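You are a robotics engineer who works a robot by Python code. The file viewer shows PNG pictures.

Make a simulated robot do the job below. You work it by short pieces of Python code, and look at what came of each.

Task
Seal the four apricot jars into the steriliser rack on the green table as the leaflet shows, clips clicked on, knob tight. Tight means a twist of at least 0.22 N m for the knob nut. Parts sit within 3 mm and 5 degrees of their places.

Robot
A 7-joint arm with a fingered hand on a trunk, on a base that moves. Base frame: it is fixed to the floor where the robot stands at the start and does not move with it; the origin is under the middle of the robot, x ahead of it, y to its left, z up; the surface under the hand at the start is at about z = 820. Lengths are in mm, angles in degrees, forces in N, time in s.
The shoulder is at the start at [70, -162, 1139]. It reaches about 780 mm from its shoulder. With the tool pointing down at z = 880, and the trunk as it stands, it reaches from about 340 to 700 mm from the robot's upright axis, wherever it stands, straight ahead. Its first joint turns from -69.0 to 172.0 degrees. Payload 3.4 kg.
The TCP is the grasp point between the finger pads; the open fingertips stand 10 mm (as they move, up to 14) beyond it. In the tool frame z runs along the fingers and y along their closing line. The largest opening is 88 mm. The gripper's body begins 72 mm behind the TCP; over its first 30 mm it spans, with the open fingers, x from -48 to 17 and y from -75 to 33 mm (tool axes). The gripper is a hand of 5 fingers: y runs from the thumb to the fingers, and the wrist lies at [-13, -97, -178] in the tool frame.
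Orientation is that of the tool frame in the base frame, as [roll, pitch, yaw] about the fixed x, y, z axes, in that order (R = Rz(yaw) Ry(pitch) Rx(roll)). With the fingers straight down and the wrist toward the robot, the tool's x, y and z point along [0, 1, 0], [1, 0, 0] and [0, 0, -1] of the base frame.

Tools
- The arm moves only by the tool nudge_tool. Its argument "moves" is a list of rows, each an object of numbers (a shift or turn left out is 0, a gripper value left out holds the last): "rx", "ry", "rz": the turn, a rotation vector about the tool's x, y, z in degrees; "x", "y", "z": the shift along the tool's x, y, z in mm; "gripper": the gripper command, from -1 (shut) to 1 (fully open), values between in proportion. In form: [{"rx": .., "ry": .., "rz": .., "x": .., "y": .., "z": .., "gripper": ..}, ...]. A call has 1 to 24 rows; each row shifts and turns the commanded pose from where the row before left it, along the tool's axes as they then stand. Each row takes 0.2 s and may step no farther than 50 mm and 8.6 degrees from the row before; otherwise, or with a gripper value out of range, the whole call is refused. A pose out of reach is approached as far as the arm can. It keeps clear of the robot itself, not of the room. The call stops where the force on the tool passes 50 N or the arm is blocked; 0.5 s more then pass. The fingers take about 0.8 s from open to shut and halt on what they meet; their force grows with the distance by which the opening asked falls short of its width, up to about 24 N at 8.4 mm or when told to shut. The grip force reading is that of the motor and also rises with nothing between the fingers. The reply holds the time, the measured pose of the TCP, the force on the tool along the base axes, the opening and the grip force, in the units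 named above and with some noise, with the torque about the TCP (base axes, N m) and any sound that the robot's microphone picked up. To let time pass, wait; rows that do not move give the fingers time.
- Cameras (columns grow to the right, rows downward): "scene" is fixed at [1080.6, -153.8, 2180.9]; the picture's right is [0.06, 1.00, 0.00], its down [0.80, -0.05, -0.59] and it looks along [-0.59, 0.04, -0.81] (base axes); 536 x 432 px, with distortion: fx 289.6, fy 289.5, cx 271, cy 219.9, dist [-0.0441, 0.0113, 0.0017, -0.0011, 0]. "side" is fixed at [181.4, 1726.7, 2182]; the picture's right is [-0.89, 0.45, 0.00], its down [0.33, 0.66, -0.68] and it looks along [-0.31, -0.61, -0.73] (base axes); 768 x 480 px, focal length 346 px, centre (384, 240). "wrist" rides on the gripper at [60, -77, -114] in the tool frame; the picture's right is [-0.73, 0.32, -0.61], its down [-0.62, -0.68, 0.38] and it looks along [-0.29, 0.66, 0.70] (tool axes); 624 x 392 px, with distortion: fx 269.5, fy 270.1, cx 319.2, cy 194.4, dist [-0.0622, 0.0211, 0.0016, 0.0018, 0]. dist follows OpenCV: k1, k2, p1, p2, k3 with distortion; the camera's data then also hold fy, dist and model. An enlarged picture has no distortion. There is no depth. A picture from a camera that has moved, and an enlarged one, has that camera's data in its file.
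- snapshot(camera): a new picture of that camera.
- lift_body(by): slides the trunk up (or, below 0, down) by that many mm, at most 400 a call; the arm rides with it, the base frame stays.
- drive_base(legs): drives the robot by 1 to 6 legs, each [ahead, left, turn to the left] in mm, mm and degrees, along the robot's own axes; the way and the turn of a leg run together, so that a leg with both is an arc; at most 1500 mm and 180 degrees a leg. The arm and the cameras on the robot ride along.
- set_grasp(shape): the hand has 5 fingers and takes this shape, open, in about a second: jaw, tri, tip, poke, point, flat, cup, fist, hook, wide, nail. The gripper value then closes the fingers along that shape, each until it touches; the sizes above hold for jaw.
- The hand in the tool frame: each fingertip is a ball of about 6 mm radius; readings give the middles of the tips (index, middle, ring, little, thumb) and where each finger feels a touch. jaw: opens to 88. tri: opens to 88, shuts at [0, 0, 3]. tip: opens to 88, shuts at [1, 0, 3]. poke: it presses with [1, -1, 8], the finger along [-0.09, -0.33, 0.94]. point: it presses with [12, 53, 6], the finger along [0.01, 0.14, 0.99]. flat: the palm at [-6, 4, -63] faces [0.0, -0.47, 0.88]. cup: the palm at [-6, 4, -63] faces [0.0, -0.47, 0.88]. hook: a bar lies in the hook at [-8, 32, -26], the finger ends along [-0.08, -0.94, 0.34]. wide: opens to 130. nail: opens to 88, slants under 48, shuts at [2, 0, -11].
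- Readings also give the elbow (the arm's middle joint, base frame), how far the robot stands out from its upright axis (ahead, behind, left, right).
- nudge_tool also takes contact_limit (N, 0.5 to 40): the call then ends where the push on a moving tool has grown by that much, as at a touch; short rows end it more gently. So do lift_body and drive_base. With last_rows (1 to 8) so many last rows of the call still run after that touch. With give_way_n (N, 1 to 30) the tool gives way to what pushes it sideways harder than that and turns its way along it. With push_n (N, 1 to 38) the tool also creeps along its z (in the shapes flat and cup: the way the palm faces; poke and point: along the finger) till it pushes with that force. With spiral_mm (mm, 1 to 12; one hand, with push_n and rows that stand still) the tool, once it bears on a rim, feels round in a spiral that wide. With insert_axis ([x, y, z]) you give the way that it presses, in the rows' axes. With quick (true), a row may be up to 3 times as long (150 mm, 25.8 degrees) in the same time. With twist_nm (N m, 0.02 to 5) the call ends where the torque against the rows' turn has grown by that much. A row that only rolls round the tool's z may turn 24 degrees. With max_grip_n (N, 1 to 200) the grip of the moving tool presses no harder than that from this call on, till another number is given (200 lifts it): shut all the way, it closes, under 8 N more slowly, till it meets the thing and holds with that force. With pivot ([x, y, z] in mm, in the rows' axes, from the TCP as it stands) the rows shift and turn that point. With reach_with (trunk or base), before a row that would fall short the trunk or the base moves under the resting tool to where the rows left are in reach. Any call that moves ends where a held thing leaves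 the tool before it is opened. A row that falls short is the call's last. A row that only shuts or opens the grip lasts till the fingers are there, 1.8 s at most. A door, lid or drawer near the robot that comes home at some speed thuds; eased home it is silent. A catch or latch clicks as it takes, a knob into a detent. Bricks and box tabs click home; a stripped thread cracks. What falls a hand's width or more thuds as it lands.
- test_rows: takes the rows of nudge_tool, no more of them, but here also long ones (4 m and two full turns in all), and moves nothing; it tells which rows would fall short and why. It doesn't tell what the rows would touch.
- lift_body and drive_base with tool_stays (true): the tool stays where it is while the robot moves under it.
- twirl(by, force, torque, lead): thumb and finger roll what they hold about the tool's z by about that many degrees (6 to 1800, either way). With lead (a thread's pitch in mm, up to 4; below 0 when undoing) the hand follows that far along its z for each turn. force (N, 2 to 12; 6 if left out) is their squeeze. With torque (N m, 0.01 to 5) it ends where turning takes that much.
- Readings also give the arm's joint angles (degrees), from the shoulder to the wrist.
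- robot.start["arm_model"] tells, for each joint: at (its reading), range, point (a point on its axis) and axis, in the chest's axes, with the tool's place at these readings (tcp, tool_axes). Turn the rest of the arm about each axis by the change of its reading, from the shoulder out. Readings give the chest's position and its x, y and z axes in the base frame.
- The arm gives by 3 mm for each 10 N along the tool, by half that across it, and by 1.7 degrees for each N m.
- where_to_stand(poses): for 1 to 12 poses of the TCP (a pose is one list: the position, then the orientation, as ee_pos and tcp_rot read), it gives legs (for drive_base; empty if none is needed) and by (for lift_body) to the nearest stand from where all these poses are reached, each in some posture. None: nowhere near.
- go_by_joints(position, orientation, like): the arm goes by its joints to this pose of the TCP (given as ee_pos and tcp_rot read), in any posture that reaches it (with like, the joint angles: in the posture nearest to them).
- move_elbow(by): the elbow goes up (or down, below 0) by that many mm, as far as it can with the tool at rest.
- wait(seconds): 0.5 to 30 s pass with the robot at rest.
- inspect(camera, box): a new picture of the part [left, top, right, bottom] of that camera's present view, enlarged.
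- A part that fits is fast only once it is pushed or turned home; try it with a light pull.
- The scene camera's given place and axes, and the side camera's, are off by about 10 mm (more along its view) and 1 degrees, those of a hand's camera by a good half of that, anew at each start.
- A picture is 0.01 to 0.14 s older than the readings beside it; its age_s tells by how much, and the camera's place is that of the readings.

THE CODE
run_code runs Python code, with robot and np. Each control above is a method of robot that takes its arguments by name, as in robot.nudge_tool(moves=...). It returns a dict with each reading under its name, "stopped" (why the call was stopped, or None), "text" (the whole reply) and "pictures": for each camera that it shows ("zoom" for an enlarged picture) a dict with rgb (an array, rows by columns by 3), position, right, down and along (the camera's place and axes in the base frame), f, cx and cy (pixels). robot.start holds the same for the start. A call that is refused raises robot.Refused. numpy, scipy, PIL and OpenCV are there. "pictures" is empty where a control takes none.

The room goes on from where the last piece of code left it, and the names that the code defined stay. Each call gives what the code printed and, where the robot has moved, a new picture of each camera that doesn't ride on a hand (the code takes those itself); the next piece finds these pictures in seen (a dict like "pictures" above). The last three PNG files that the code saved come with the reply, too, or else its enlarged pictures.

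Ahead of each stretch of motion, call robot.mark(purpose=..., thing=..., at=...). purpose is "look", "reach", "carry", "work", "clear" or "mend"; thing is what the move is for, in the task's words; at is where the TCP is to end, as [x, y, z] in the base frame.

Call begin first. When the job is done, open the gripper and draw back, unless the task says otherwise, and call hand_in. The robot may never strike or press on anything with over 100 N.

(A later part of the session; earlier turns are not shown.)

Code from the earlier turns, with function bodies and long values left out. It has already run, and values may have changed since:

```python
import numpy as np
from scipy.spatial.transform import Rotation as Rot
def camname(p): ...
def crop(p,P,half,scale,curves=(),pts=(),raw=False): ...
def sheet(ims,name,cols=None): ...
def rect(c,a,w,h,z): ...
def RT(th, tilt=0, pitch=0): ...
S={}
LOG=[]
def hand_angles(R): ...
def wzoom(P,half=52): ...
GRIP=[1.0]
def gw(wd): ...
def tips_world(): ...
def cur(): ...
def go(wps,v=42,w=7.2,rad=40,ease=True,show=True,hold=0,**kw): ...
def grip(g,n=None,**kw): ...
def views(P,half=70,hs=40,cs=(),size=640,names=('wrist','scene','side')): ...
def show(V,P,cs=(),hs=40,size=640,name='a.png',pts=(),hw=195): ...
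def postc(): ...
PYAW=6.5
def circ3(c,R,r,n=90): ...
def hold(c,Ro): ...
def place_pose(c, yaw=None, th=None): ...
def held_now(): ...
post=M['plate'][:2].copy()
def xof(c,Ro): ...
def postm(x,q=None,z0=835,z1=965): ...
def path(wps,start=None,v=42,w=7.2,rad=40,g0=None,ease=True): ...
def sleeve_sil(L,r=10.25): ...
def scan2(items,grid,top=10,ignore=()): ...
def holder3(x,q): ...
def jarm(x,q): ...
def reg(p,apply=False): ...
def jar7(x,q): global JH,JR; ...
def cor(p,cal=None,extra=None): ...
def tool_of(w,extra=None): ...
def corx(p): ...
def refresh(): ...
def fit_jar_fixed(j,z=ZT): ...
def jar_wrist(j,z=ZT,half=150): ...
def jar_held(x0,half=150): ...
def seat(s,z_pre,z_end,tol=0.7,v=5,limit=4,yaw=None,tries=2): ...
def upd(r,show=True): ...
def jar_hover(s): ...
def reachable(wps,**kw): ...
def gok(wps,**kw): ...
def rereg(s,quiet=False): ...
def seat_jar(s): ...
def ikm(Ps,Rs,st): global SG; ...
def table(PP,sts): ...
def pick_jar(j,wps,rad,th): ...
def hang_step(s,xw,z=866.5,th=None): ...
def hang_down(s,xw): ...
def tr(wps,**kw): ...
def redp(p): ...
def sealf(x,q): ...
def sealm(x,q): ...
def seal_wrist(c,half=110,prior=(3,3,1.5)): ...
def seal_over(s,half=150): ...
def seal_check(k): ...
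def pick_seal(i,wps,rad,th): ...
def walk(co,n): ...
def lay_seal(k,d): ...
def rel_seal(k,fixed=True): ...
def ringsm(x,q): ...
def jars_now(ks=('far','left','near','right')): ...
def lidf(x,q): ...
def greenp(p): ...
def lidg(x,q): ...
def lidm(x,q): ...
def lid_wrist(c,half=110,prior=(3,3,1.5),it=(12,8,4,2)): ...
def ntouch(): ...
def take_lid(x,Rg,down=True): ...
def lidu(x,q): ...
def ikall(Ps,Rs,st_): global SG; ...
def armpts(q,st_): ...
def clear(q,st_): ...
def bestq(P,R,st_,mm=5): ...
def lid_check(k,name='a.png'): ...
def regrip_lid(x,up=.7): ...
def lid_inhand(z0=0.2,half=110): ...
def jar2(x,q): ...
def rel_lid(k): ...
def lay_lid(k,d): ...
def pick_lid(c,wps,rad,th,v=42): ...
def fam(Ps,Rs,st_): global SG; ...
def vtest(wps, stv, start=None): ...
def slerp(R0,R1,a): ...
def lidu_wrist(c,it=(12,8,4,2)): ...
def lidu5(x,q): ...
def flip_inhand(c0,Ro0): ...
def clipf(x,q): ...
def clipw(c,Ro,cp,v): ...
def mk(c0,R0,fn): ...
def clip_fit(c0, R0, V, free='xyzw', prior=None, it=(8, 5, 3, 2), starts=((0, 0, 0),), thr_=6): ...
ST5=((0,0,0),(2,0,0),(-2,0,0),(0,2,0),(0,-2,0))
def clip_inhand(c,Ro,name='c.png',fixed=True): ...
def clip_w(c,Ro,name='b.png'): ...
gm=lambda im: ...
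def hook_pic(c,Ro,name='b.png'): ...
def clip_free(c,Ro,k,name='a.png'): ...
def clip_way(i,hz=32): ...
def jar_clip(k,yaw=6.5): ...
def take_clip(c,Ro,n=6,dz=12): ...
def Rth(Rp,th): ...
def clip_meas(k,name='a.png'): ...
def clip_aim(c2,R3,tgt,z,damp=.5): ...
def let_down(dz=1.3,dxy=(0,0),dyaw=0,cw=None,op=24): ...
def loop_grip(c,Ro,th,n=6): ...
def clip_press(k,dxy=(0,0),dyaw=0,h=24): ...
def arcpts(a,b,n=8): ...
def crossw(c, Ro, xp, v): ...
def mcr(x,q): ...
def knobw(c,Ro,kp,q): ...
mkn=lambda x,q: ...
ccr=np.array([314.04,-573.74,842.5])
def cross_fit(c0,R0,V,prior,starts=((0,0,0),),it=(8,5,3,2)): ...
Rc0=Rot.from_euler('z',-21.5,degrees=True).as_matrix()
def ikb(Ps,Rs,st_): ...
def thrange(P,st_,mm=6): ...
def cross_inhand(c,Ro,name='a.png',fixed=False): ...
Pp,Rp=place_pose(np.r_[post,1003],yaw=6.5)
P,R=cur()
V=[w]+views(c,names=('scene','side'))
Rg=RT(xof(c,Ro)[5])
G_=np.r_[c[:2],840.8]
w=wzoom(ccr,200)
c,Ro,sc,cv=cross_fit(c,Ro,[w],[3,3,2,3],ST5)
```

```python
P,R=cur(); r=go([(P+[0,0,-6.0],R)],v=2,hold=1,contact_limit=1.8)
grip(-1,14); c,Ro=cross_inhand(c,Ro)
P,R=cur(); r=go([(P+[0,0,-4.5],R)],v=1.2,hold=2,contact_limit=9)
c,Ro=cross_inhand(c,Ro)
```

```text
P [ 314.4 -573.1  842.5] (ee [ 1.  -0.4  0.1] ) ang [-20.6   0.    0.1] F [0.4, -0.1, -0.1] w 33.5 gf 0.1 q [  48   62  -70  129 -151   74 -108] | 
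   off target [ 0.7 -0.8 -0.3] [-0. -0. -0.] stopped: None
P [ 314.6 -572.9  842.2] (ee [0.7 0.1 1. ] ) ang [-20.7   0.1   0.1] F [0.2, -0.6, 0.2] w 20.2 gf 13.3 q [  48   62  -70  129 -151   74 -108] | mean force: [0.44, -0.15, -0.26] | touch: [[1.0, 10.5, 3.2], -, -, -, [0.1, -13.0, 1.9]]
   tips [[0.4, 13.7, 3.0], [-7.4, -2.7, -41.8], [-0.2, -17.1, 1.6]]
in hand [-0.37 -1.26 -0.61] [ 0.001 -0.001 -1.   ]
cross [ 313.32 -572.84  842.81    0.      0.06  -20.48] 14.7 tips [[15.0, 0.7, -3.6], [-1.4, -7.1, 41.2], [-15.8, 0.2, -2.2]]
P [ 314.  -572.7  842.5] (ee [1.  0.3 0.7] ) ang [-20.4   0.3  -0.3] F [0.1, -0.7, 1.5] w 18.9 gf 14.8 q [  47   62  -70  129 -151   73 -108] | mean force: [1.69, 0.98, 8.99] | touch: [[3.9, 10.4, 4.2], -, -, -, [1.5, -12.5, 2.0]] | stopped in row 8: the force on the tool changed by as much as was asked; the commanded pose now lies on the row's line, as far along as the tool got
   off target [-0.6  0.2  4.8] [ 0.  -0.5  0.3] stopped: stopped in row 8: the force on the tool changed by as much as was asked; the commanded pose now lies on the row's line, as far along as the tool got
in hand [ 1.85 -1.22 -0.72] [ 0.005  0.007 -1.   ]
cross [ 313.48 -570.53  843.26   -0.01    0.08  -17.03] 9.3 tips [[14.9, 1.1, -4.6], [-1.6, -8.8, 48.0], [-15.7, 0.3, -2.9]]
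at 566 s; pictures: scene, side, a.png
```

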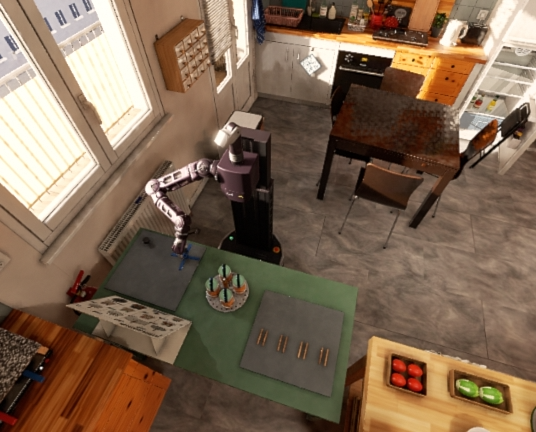

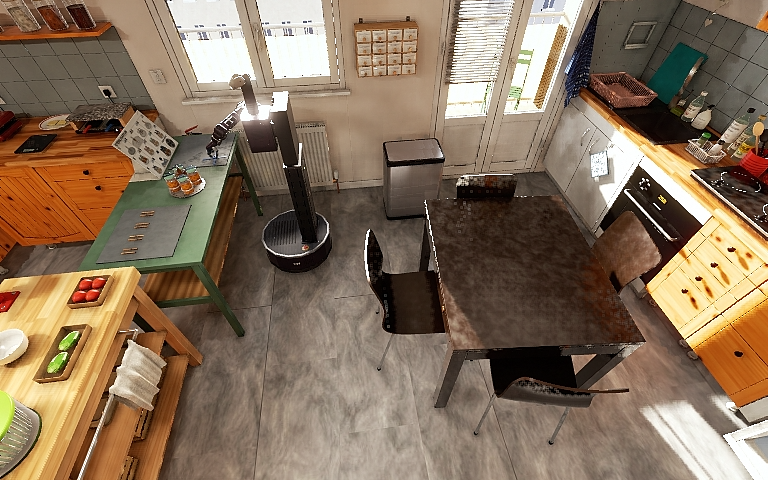

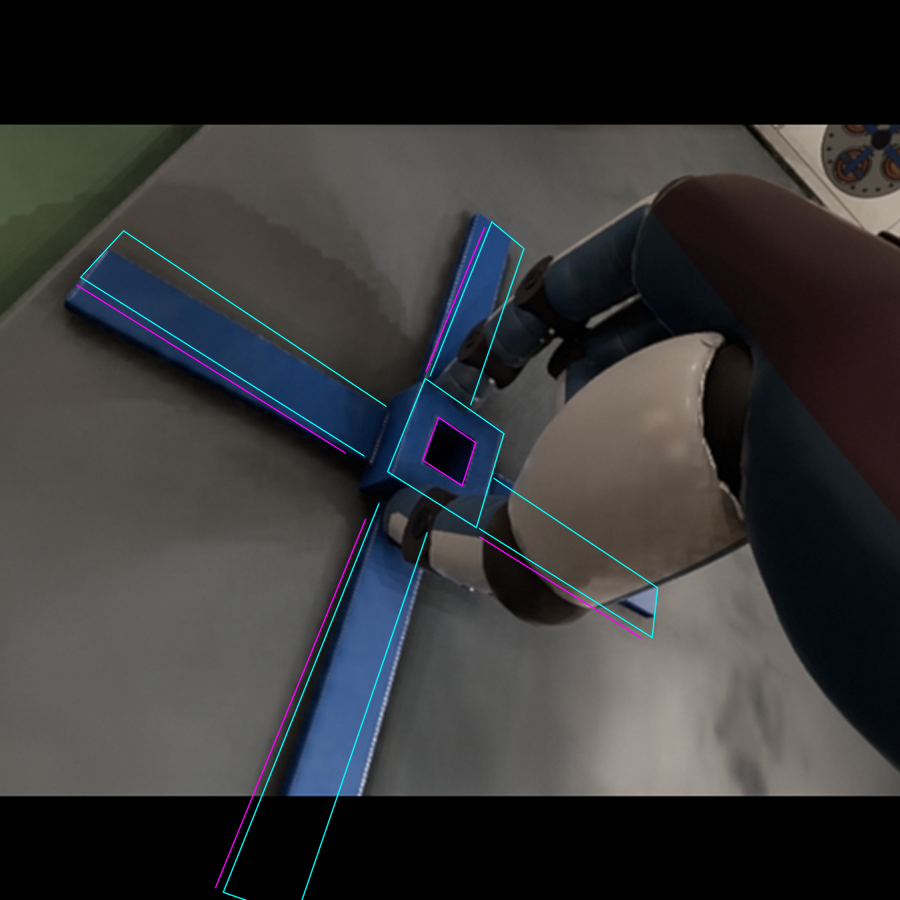

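```python
def cross_inhand(c,Ro,name='a.png',fixed=False,yaws=(0,-4,4)):
    w=wzoom(c,200); o=[cross_fit(c,Ro@Rot.from_euler('z',a,degrees=True).as_matrix(),[w],[3,3,2,4,4,4],((0,0,0),(0,0,-1.5)),it=(14,8,5,3,2)) for a in yaws]
    c,Ro,sc,cv=max(o,key=lambda a:a[2]); hold(c,Ro); print('cross',xof(c,Ro).round(2),round(sc,1),'tips',((tips_world()[[0,4]]-c)@Ro).round(1).tolist())
    V=[w]+(views(c,names=('scene','side')) if fixed else []); sheet(show(V,c,cv,hs=120,size=660 if fixed else 900,hw=260,name=None),name,len(V)); return c,Ro
c,Ro=cross_inhand(c,Ro,yaws=(0,4,8)); print(S['text'])
```

```text
in hand [ 1.87 -1.14 -0.75] [ 0.005  0.008 -1.   ]
cross [ 313.57 -570.54  843.28    0.04    0.11  -13.04] 13.5 tips [[14.9, 0.0, -4.6], [-15.7, 1.4, -3.0]]
t: 565.6
ee_pos: [315.0, -572.4, 843.2]
tcp_rot: [179.5, -0.3, 69.6]
force: [0.1, -0.7, 1.5]
mean force: [1.69, 0.98, 8.99]
ft_torque: [-0.05, -0.04, 0.04]
gripper_width: 18.9
grasp_force: 14.8
shape: tip
fingertips: [[3.8, 13.6, 4.0], [-6.8, -2.0, -48.8], [-20.5, -3.5, -55.1], [-30.0, -4.7, -59.3], [1.2, -16.9, 2.1]]
touch: [[3.9, 10.4, 4.2], -, -, -, [1.5, -12.5, 2.0]]
joint angles: [47.2, 62.5, -69.7, 129.1, -151.3, 73.3, -108.3]
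elbow: [17.6, -713.0, 1044.8]
joints allow a turn about the tool's z of: [10.0, -40.0]
trunk travel left (down, up): [-636.0, 304.0]
robot x, y, heading: [-31.8, -246.7, -18.6]
stands out: [471.0, 261.0, 261.0, 492.0]
chest position: [-35.3, -252.2, 1150.8]
chest axes: [[0.9475, -0.3199, -0.0001], [0.3199, 0.9475, 0.002], [-0.0006, -0.0019, 1.0]]
stopped in row 8: the force on the tool changed by as much as was asked; the commanded pose now lies on the row's line, as far along as the tool got
at 566 s; pictures: a.png
```

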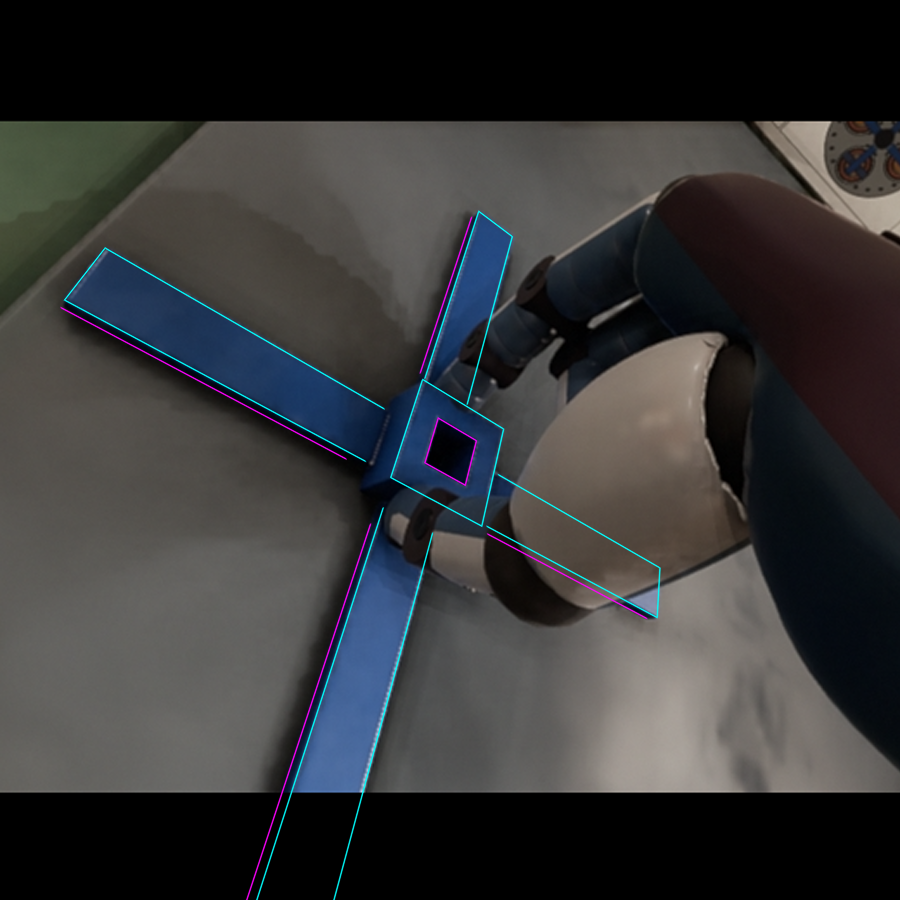

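```python
robot.mark(purpose='carry',thing='cross',at=[516,-334,968])
P,R=cur(); r=go([(P+[0,0,14],R)],v=3.5,hold=3)
c,Ro=cross_inhand(*held_now())
```

```text
P [ 314.  -572.   854.4] (ee [ 1.8  0.6 -0.3] ) ang [-20.5   0.2  -0.2] F [-0.5, 0.1, -2.3] w 18.2 gf 14.0 q [  49   63  -69  131 -149   75 -109] | mean force: [-0.02, 0.02, -2.02] | touch: [[4.3, 11.9, 3.8], -, -, -, [5.2, -11.9, 2.5]]
   off target [ 0.   0.7 -2.2] [-0.   0.1 -0.1] stopped: None
in hand [ 4.05 -2.3  -1.6 ] [ 0.027  0.143 -0.989]
cross [ 313.28 -567.44  855.96    1.52    8.01  -17.02] 7.4 tips [[18.4, -1.2, -2.6], [-13.2, 3.4, -5.2]]
at 568 s; pictures: scene, side, a.png
```

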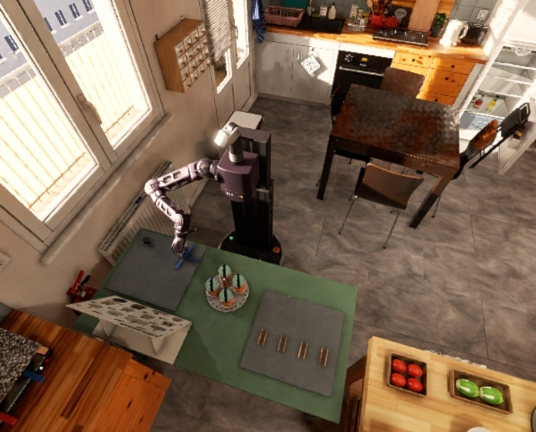

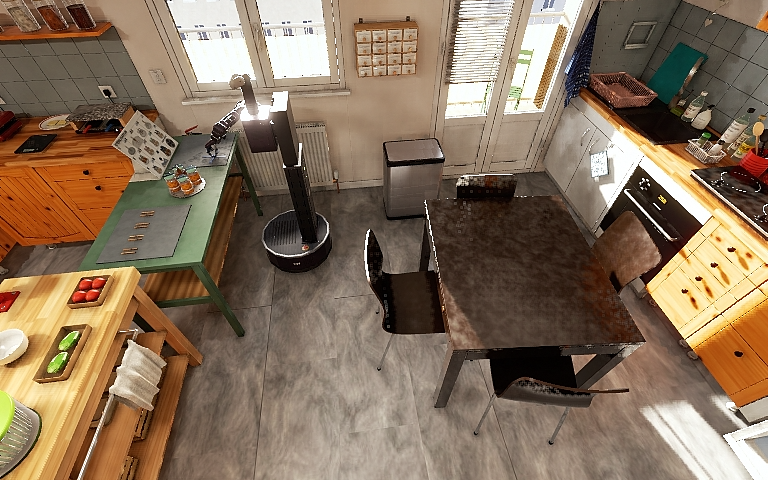

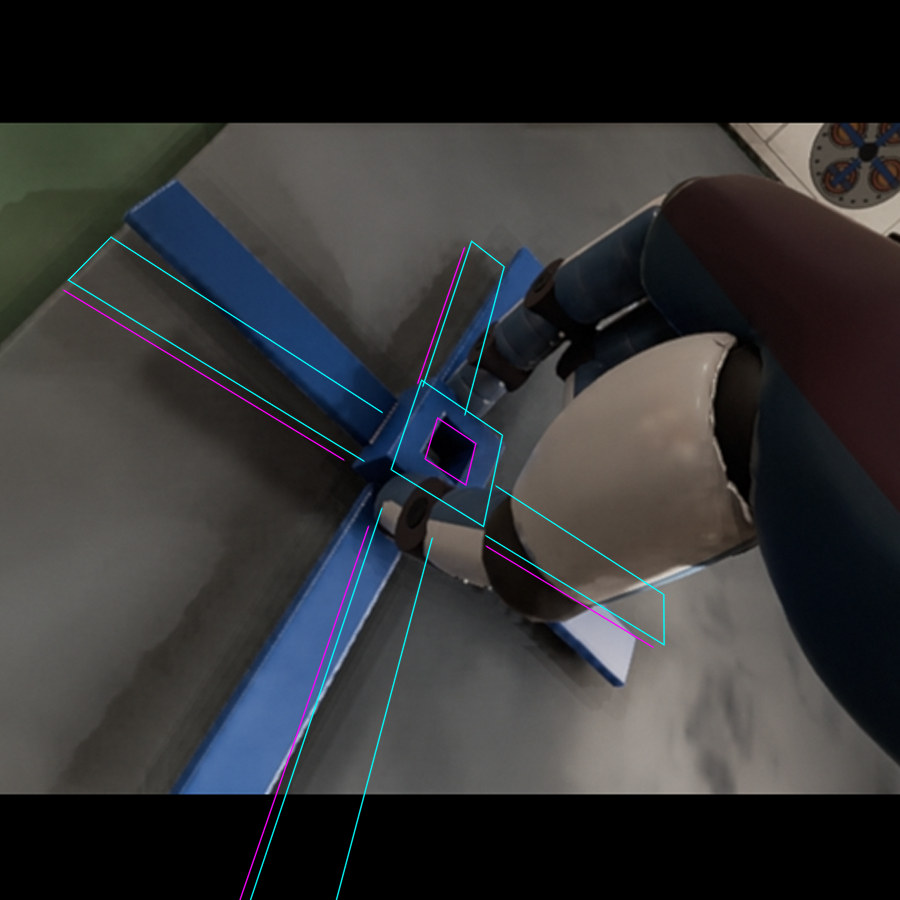

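```python
print(S['fingertips'])
w=wzoom(c,200); V=[w]+views(c,names=('scene','side')); o=[]
for yw in (-24,-28,-32):
    for ty in (0,6,12):
        for tx in (-4,3):
            R0_=Rot.from_rotvec([tx,ty,0],degrees=True).as_matrix()@Rot.from_euler('z',yw,degrees=True).as_matrix()
            o.append(cross_fit(c,R0_,[w],[4,4,3,5,5,5],it=(16,10,6,3,2)))
o.sort(key=lambda a:-a[2]); print([(xof(a[0],a[1]).round(1).tolist(),round(float(a[2]),1)) for a in o[:3]])
c,Ro,sc,cv=o[0]; hold(c,Ro); print('tips',((tips_world()[[0,4]]-c)@Ro).round(1).tolist(),'arm ends z',[(c+Ro@[a,b,-13.8])[2].round(1) for a,b in ((80,0),(0,80),(-80,0),(0,-80))])
sheet(show(V,c,cv,hs=120,size=660,hw=260,name=None),'a.png',3)
```

```text
[[3.9, 15.6, 3.6], [-6.8, -2.0, -48.8], [-20.5, -3.5, -55.1], [-30.0, -4.7, -59.3], [6.5, -16.3, 1.7]]
[([314.2, -568.1, 854.6, 3.7, -1.2, -26.7], 14.0), ([314.2, -568.1, 854.6, 3.7, -1.2, -26.7], 13.9), ([314.1, -568.1, 854.6, 3.7, -1.2, -26.7], 13.9)]
in hand [ 3.7  -1.23 -0.19] [-0.065  0.007 -0.998]
tips [[16.8, 1.8, -3.7], [-15.3, 1.0, -2.2]] arm ends z [np.float64(839.9), np.float64(846.1), np.float64(841.6), np.float64(835.4)]
at 568 s; pictures: a.png
```

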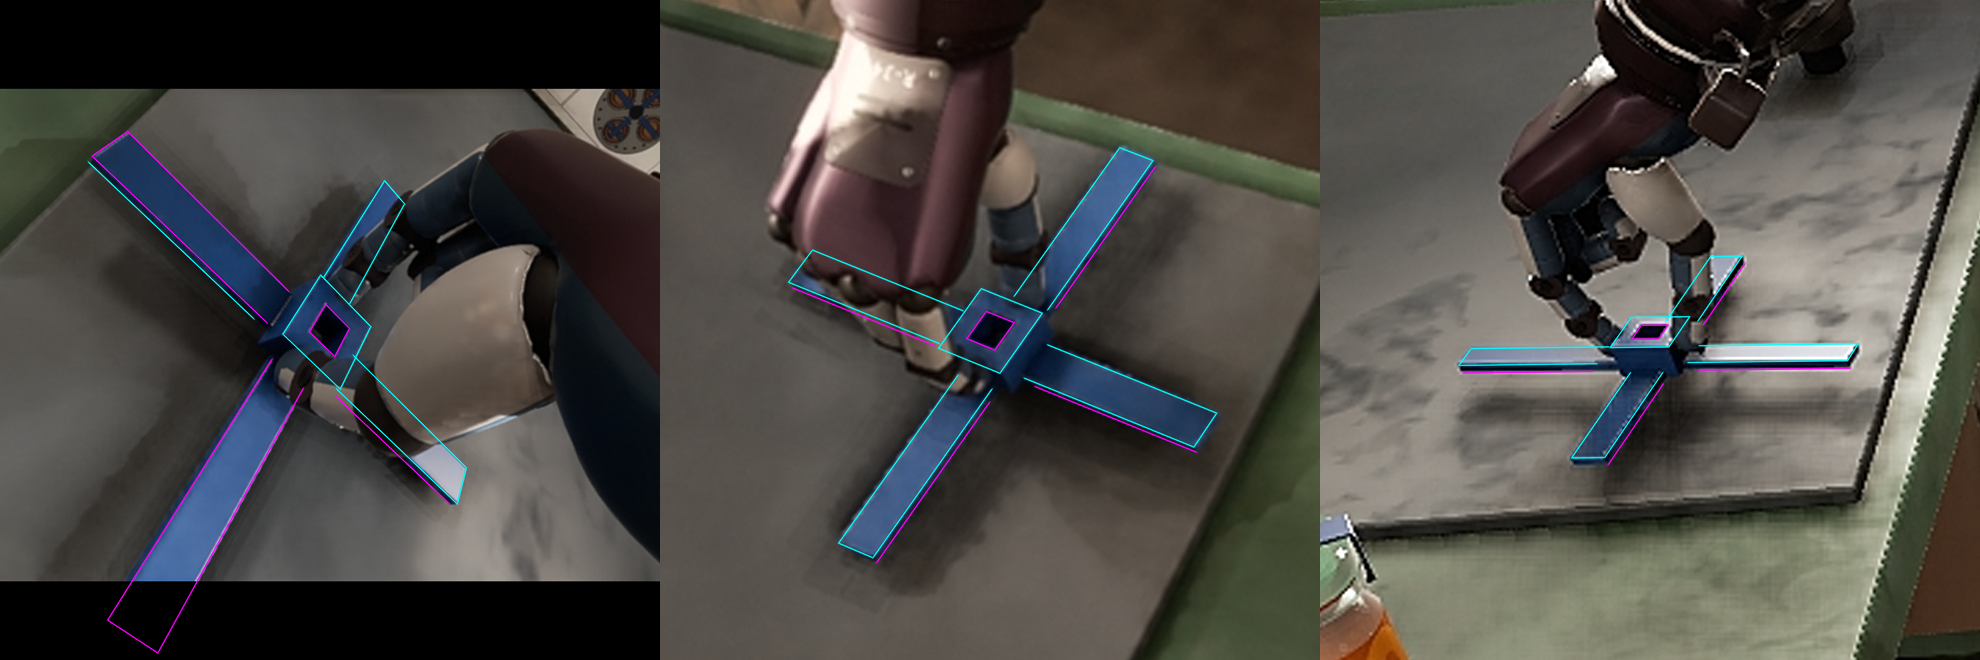

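```python
r=upd(robot.wait(seconds=3)); print(S['fingertips'])
c,Ro=cross_inhand(*held_now(),yaws=(0,-5,5))
```

```text
P [ 314.  -572.   854.2] (ee [ 1.8  0.6 -0.2] ) ang [-20.5   0.2  -0.2] F [0.6, 0.1, -1.6] w 18.2 gf 14.0 q [  49   63  -69  131 -149   75 -109] | mean force: [0.09, -0.04, -1.89] | touch: [[4.6, 11.9, 3.1], -, -, -, [2.7, -12.5, 1.4]]
[[3.9, 15.6, 3.6], [-6.8, -2.0, -48.8], [-20.5, -3.5, -55.1], [-30.0, -4.7, -59.3], [2.8, -15.4, 2.5]]
in hand [ 2.66 -0.79 -0.19] [-0.044  0.025 -0.999]
cross [ 314.21 -569.21  854.39    2.95    0.21  -20.46] 13.4 tips [[16.5, 1.1, -3.4], [-14.5, 0.0, -3.1]]
at 571 s; pictures: scene, side, a.png
```

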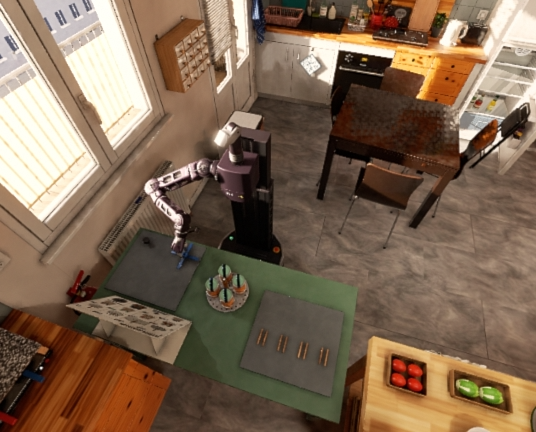

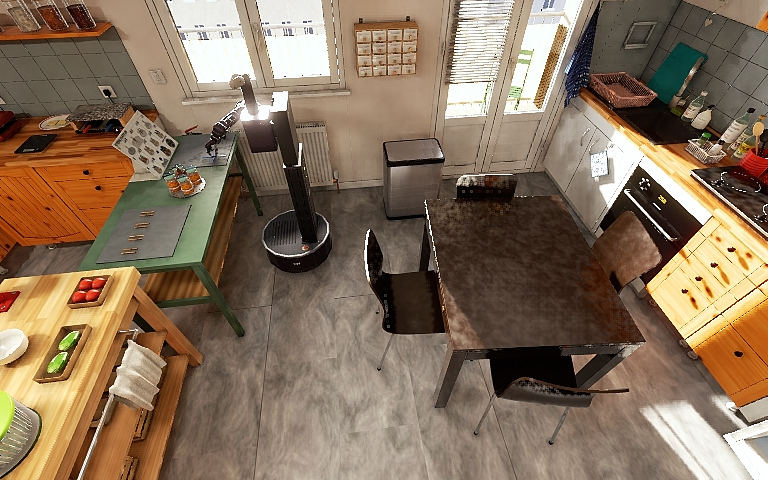

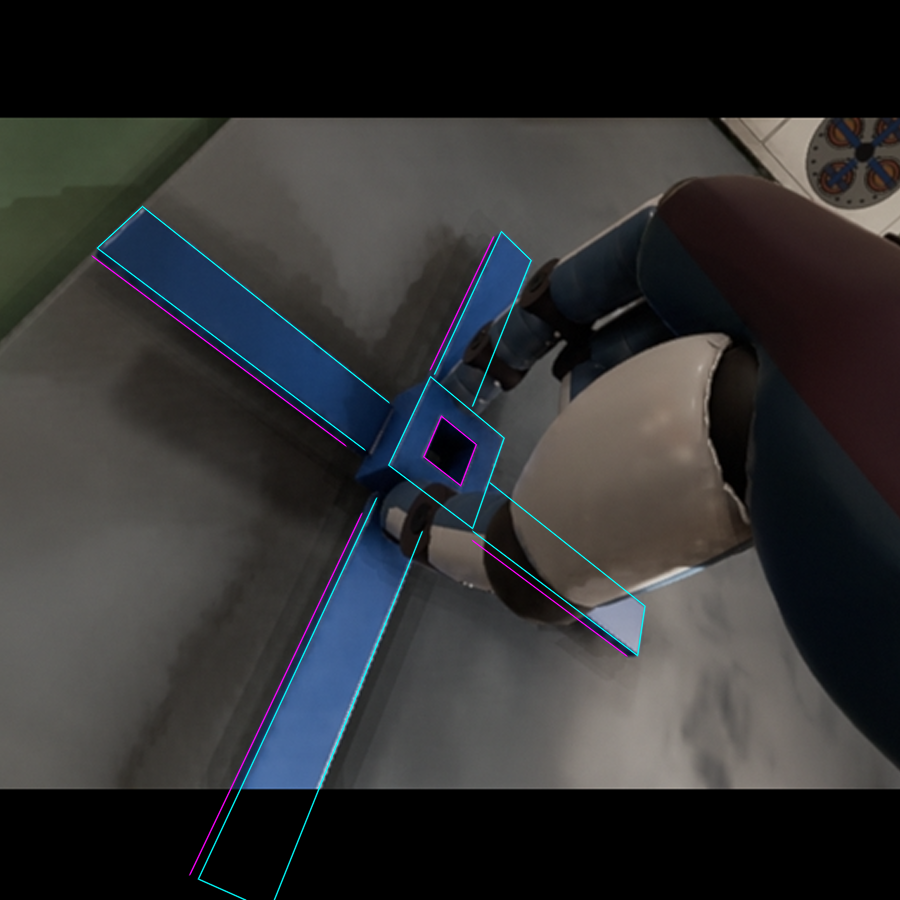

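```python
r=upd(robot.nudge_tool(moves=[{'x':0}]*4,max_grip_n=8)); print(S['fingertips'])
for i in range(3):
    c,Ro=cross_inhand(*held_now(),yaws=(0,-5,5))
    if i<2: r=upd(robot.wait(seconds=.6),False); print(S['t'],S['grasp_force'],S['fingertips'][0],S['fingertips'][4])
```

```text
P [ 314.  -572.   854.2] (ee [ 1.8  0.6 -0.2] ) ang [-20.5   0.2  -0.2] F [-0.8, -0.6, -2.0] w 16.5 gf 8.2 q [  49   63  -69  131 -149   75 -109] | mean force: [-0.13, -0.11, -1.72] | touch: [[-0.5, 11.8, 4.6], -, -, -, [2.9, -11.6, 3.4]]
[[-0.6, 15.0, 3.6], [-6.8, -2.0, -48.8], [-20.5, -3.5, -55.1], [-30.0, -4.7, -59.3], [2.7, -15.9, 3.1]]
in hand [ 0.97 -1.18  0.25] [-0.023  0.003 -1.   ]
cross [ 313.26 -570.71  853.94    1.38   -0.57  -27.98] 14.0 tips [[16.3, 0.5, -3.3], [-14.8, -0.3, -2.9]]
572.4 8.2 [-0.6, 15.0, 3.6] [2.1, -16.0, 2.8]
in hand [ 0.54 -1.02  0.26] [-0.017  0.009 -1.   ]
cross [ 313.26 -571.16  853.93    1.17   -0.11  -25.87] 13.8 tips [[16.1, 0.3, -3.2], [-15.0, 0.1, -2.7]]
573.0 7.8 [-0.6, 15.0, 3.6] [2.0, -17.0, 2.8]
in hand [-0.23 -0.4   1.37] [-0.007  0.014 -1.   ]
cross [ 313.57 -572.09  852.82    0.78    0.32  -25.02] 13.8 tips [[15.4, 0.8, -2.0], [-16.7, 0.9, -1.7]]
at 573 s; pictures: scene, side, a.png
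```

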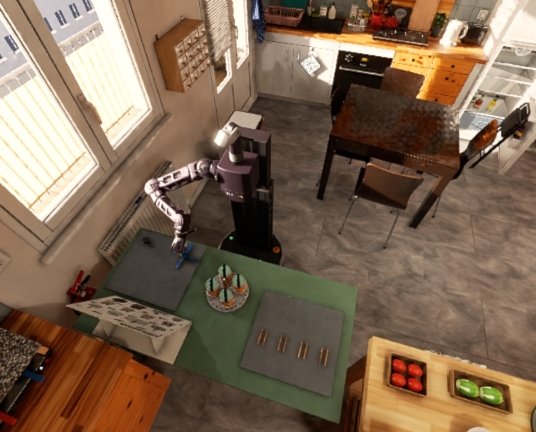

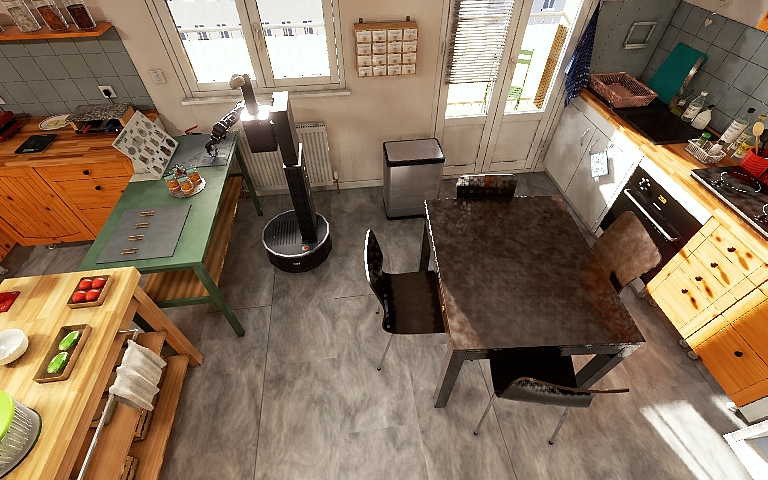

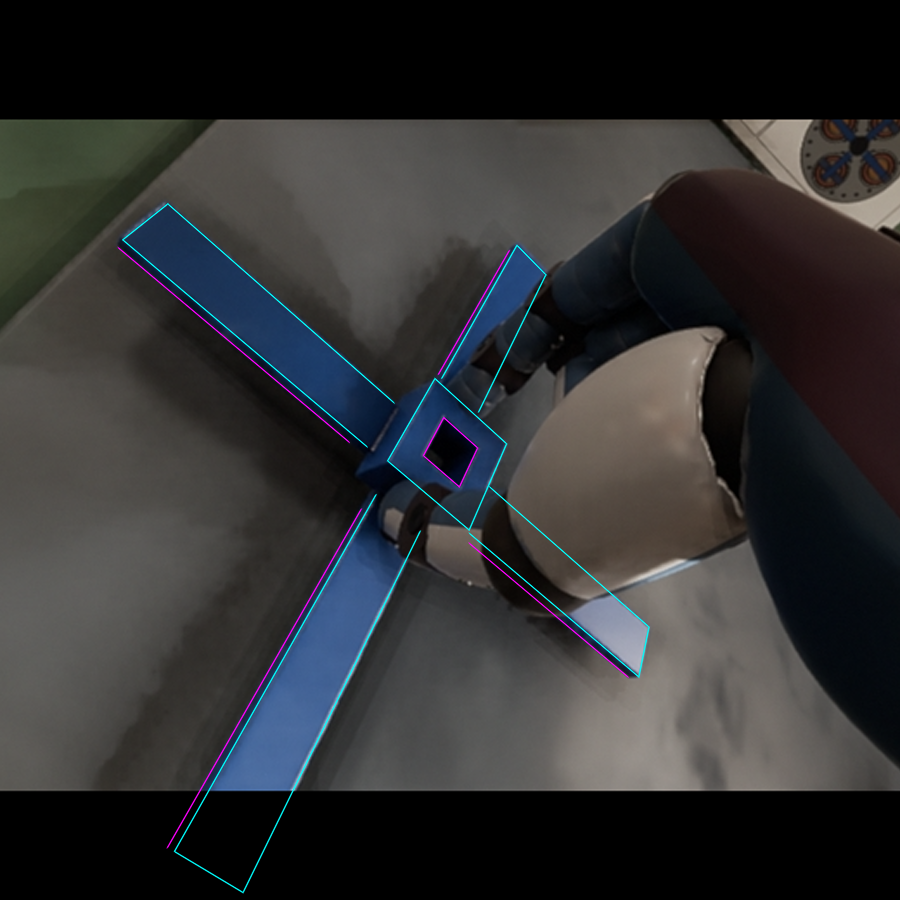

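```python
V=views(c,names=('scene','side')); c2,R2,sc,cv=cross_fit(c,Ro,V,[3,3,3,3,3,3],ST5); print(xof(c2,R2).round(2),sc,S['ee_pos'])
for st_ in ((0,0,0),(.8,.9,1.1),(1.5,1.8,2.2)):
    w=wzoom(c,200); c3,R3,sc,cw=cross_fit(c+st_,Ro,[w],[6,6,6,4,4,4]); print(xof(c3,R3).round(2),round(sc,1))
sheet([gm(crop(V[1],c2,35,12,cv(V[1]))),gm(crop(w,c3,70,6,cw(w)))],'a.png',2)
```

```text
[ 313.21 -571.08  854.47    1.28   -0.26  -25.34] 39.403957 [315.8, -571.4, 854.0]
[ 313.64 -572.13  852.79    0.53   -0.18  -24.83] 13.9
[ 313.18 -571.37  853.93    1.     -0.07  -24.77] 14.0
[ 313.17 -571.37  853.95    1.     -0.08  -24.77] 13.8
at 573 s; pictures: a.png
```

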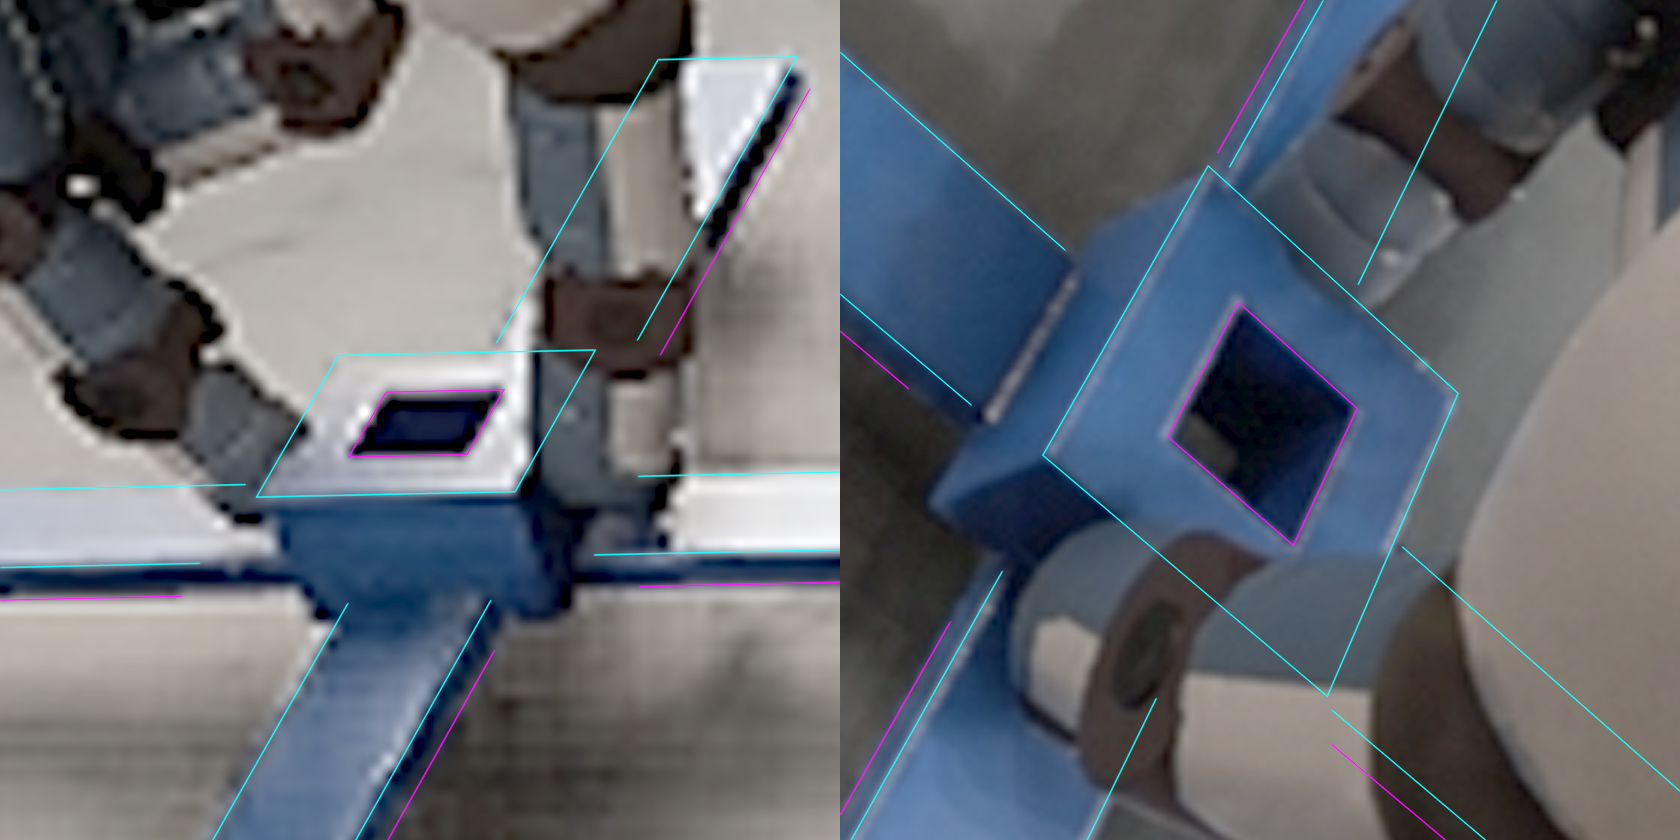

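```python
hold(c3,R3); Pp,Rp=place_pose(np.r_[post,1001],yaw=6.5); print(Pp,hand_angles(Rp)); P,R=cur()
wps=[(P+[12,14,70],slerp(R,Rp,.15)),(np.array([385,-490,1010]),slerp(R,Rp,.55)),(Pp+[-10,-12,8],Rp),(Pp,Rp)]
r=gok(wps,v=25,w=3,rad=[30,45,12],hold=3)
c,Ro=cross_inhand(*held_now(),yaws=(0,-5,5),fixed=True)
```

```text
in hand [ 0.32 -1.03  0.24] [-0.014  0.009 -1.   ]
[ 516.13142804 -334.4924274  1001.25542354] [10.8 -0.8 -0.5]
  reach: 20 rows, min margin 10.0 | every row is in reach
P [ 516.9 -335.7 1002.3] (ee [ 1.6  0.6 -0.2] ) ang [10.7 -0.7 -0.6] F [-0.4, 0.5, -1.8] w 18.0 gf 8.3 q [  97   13  -94   89 -113   64 -127] | mean force: [0.22, 0.05, -1.43] | touch: [[-0.1, 10.8, 4.3], -, -, -, [0.8, -13.1, 1.6]]
   off target [ 0.8 -1.2  1. ] [ 0.1 -0.  -0.1] stopped: None
in hand [-0.79 -0.83  1.12] [-0.031  0.022 -0.999]
cross [ 516.28 -336.66 1001.15    0.96    0.89   10.38] 16.0 tips [[15.9, 0.2, -2.1], [-16.0, 1.3, -1.4]]
at 578 s; pictures: scene, side, a.png
```

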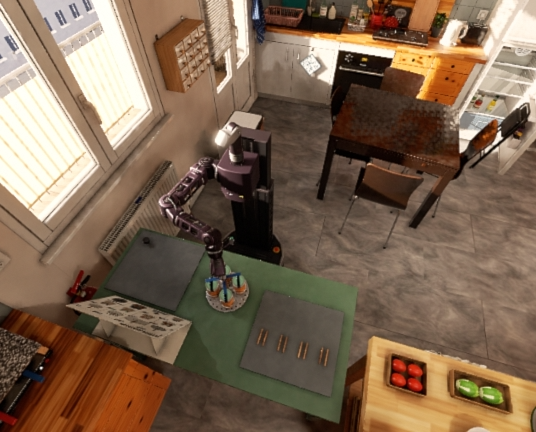

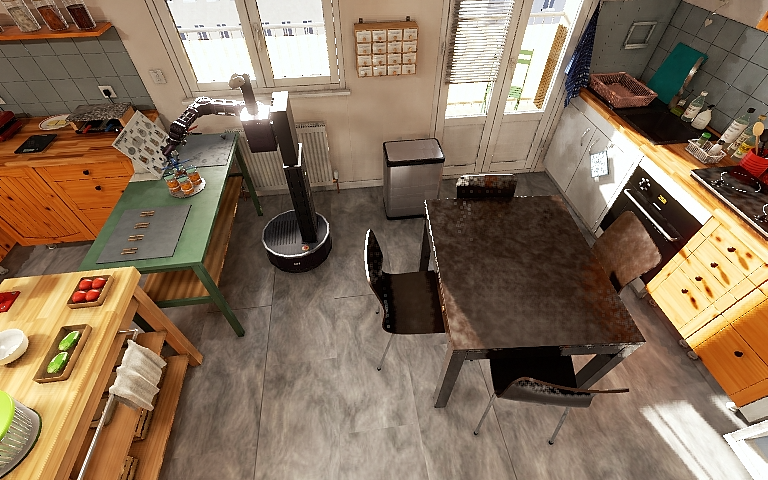

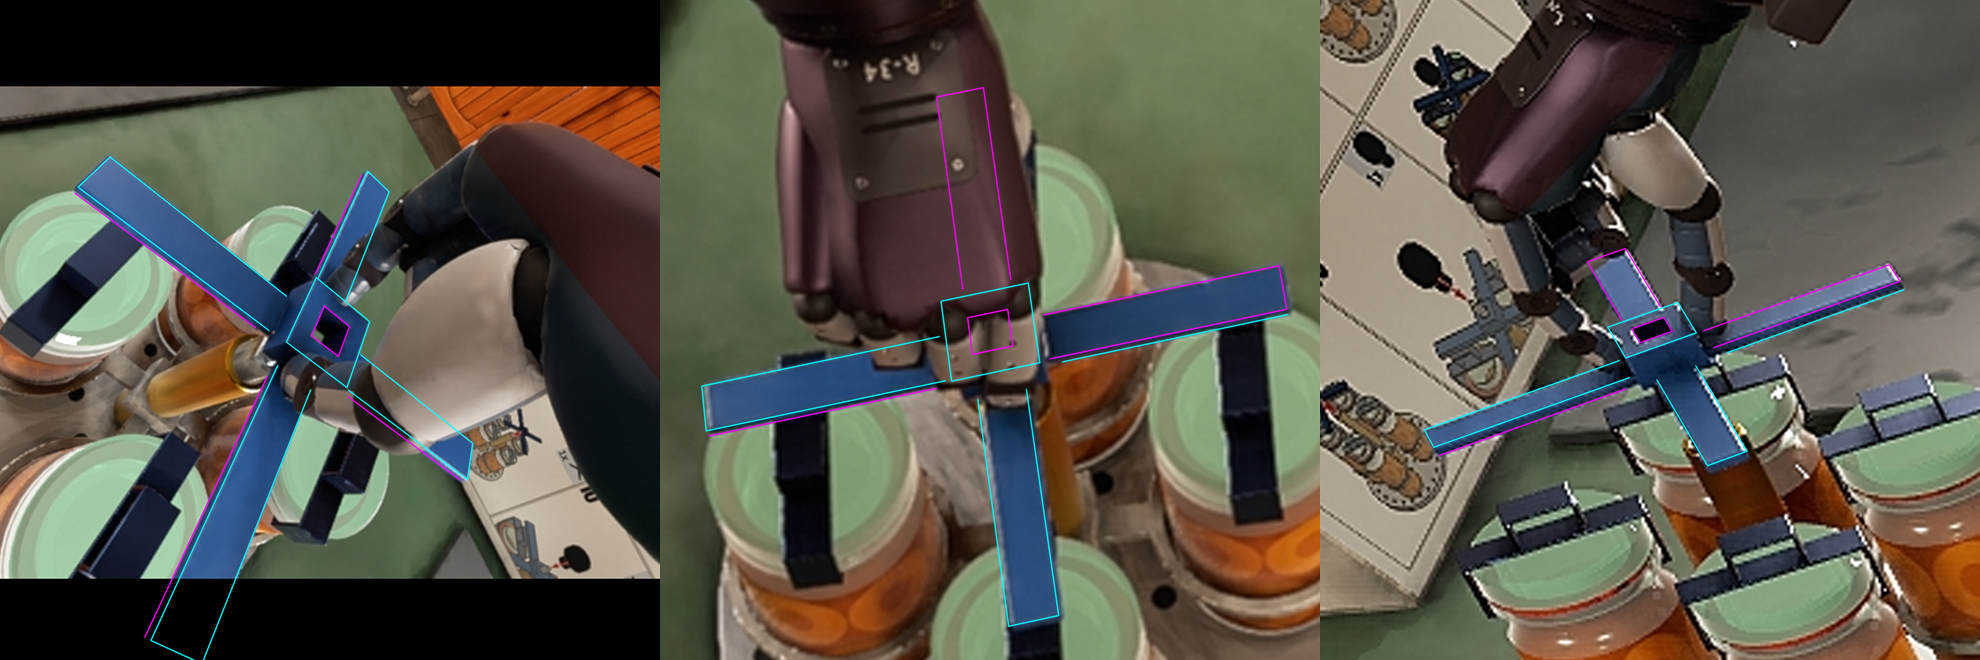

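```python
def cross_meas(name='a.png',yaws=(0,-4,4)):
    c,Ro=held_now(); V=views(c,names=('scene','side'))
    o=[cross_fit(c,Ro@Rot.from_euler('z',a,degrees=True).as_matrix(),V,[3,3,3,4,3,3],((0,0,0),),it=(12,8,5,3,2)) for a in yaws]; c2,R2,sc,cv=max(o,key=lambda a:a[2])
    w=wzoom(c,200); c3,R3,sw,cw=cross_fit(c2,R2,[w],[4,4,4,3,3,3],((0,0,0),(-.7,.7,1.2)))
    bot=c2-13.8*R2[:,2]; print('fixed',xof(c2,R2).round(2),round(sc,1),'wrist',xof(c3,R3).round(2),round(sw,1)); print('  hub bottom vs post',(bot[:2]-post).round(2),'z',bot[2].round(1),'in hand z',(cur()[0]-c2)[2].round(2))
    pc=[circ3(np.r_[post,980.3],np.eye(3),4,30),rect(post,PYAW,10,10,966.3),circ3(np.r_[post,954.5],np.eye(3),9,30)]
    show([w]+V,c2-[0,0,15],lambda z:(cw if camname(z)=='wrist' else cv)(z)+pc,hs=50,size=660,hw=90,name=name); hold(c2,R2); return c2,R2
c2,R2=cross_meas()
```

```text
fixed [ 516.39 -335.88 1001.57    1.24    1.55   10.04] 38.8 wrist [ 515.61 -336.39 1002.02    1.19    1.2    10.27] 14.5
  hub bottom vs post [ 0.95 -1.2 ] z 987.8 in hand z 0.7
in hand [-0.05 -0.57  0.7 ] [-0.038  0.032 -0.999]
at 578 s; pictures: a.png
```

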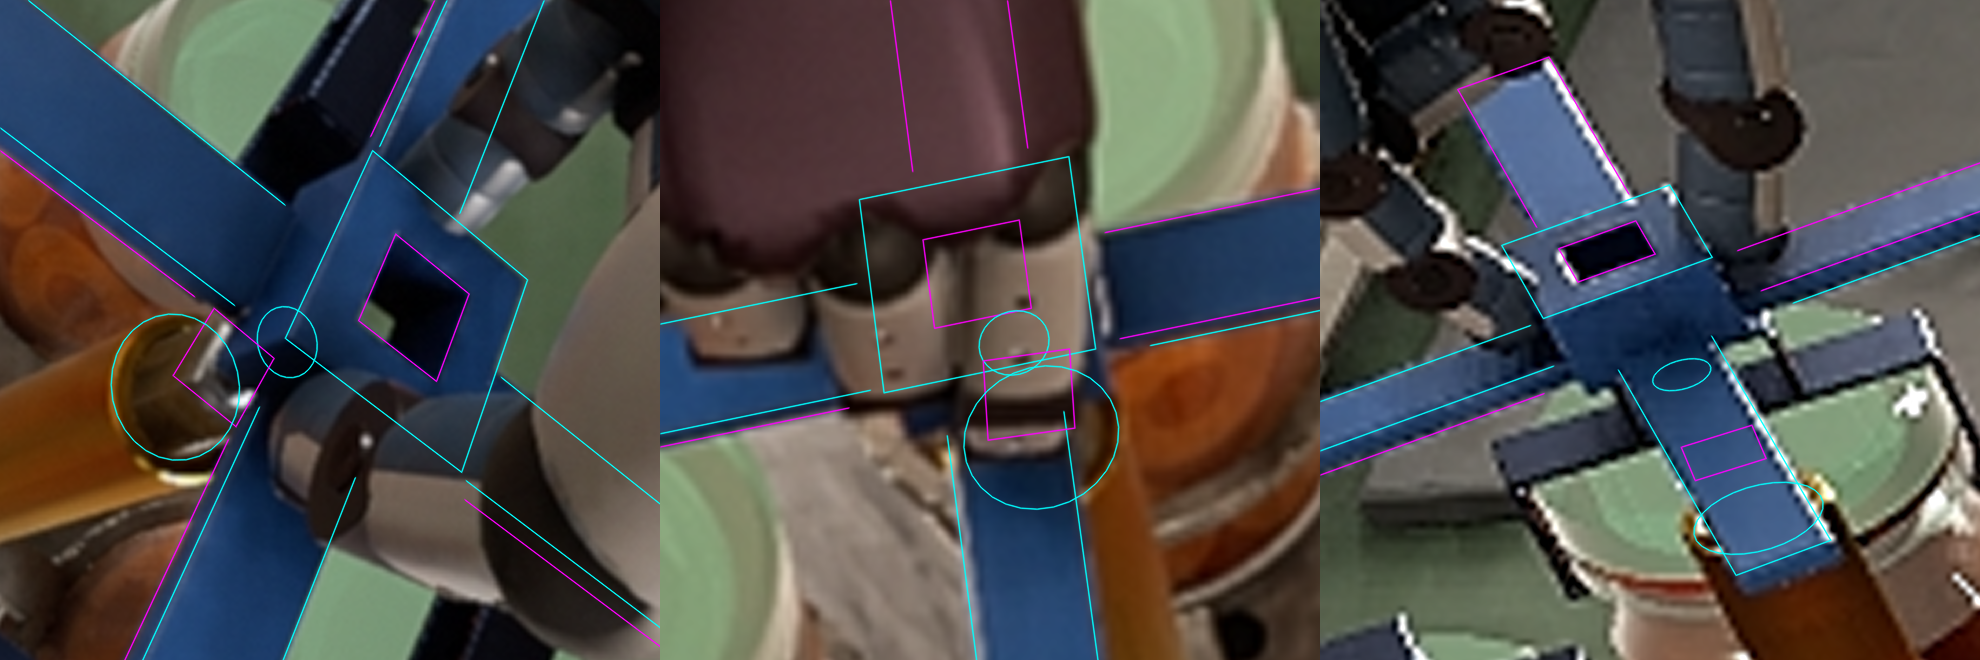

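```python
P1,R1=place_pose(np.r_[post,998],yaw=6.5); P2=P1+[0,0,-12.5]
r=go([(P1,R1),(P2,R1)],v=2.2,w=1.5,rad=1,hold=2,contact_limit=2.5)
c2,R2=cross_meas()
```

```text
P [ 515.3 -335.3  985.7] (ee [ 0.8  0.8 -0.3] ) ang [ 7.2 -2.6 -1.6] F [0.3, -0.4, -1.8] w 18.0 gf 8.2 q [  96   12  -96   91 -119   65 -120] | mean force: [0.09, 0.06, -1.6] | touch: [[-0.2, 10.6, 4.0], -, -, -, [0.6, -12.9, 1.6]]
   off target [-0.3 -1.  -0.5] [-0.4  0.2 -0. ] stopped: None
fixed [ 514.98 -334.03  985.51   -0.86   -0.27    7.03] 38.1 wrist [ 513.93 -335.81  985.41   -0.21   -0.12    6.68] 14.8
  hub bottom vs post [-0.02  0.14] z 971.7 in hand z 0.19
in hand [ 1.28 -0.16  0.13] [-0.03   0.025 -0.999]
at 580 s; pictures: scene, side, a.png
```

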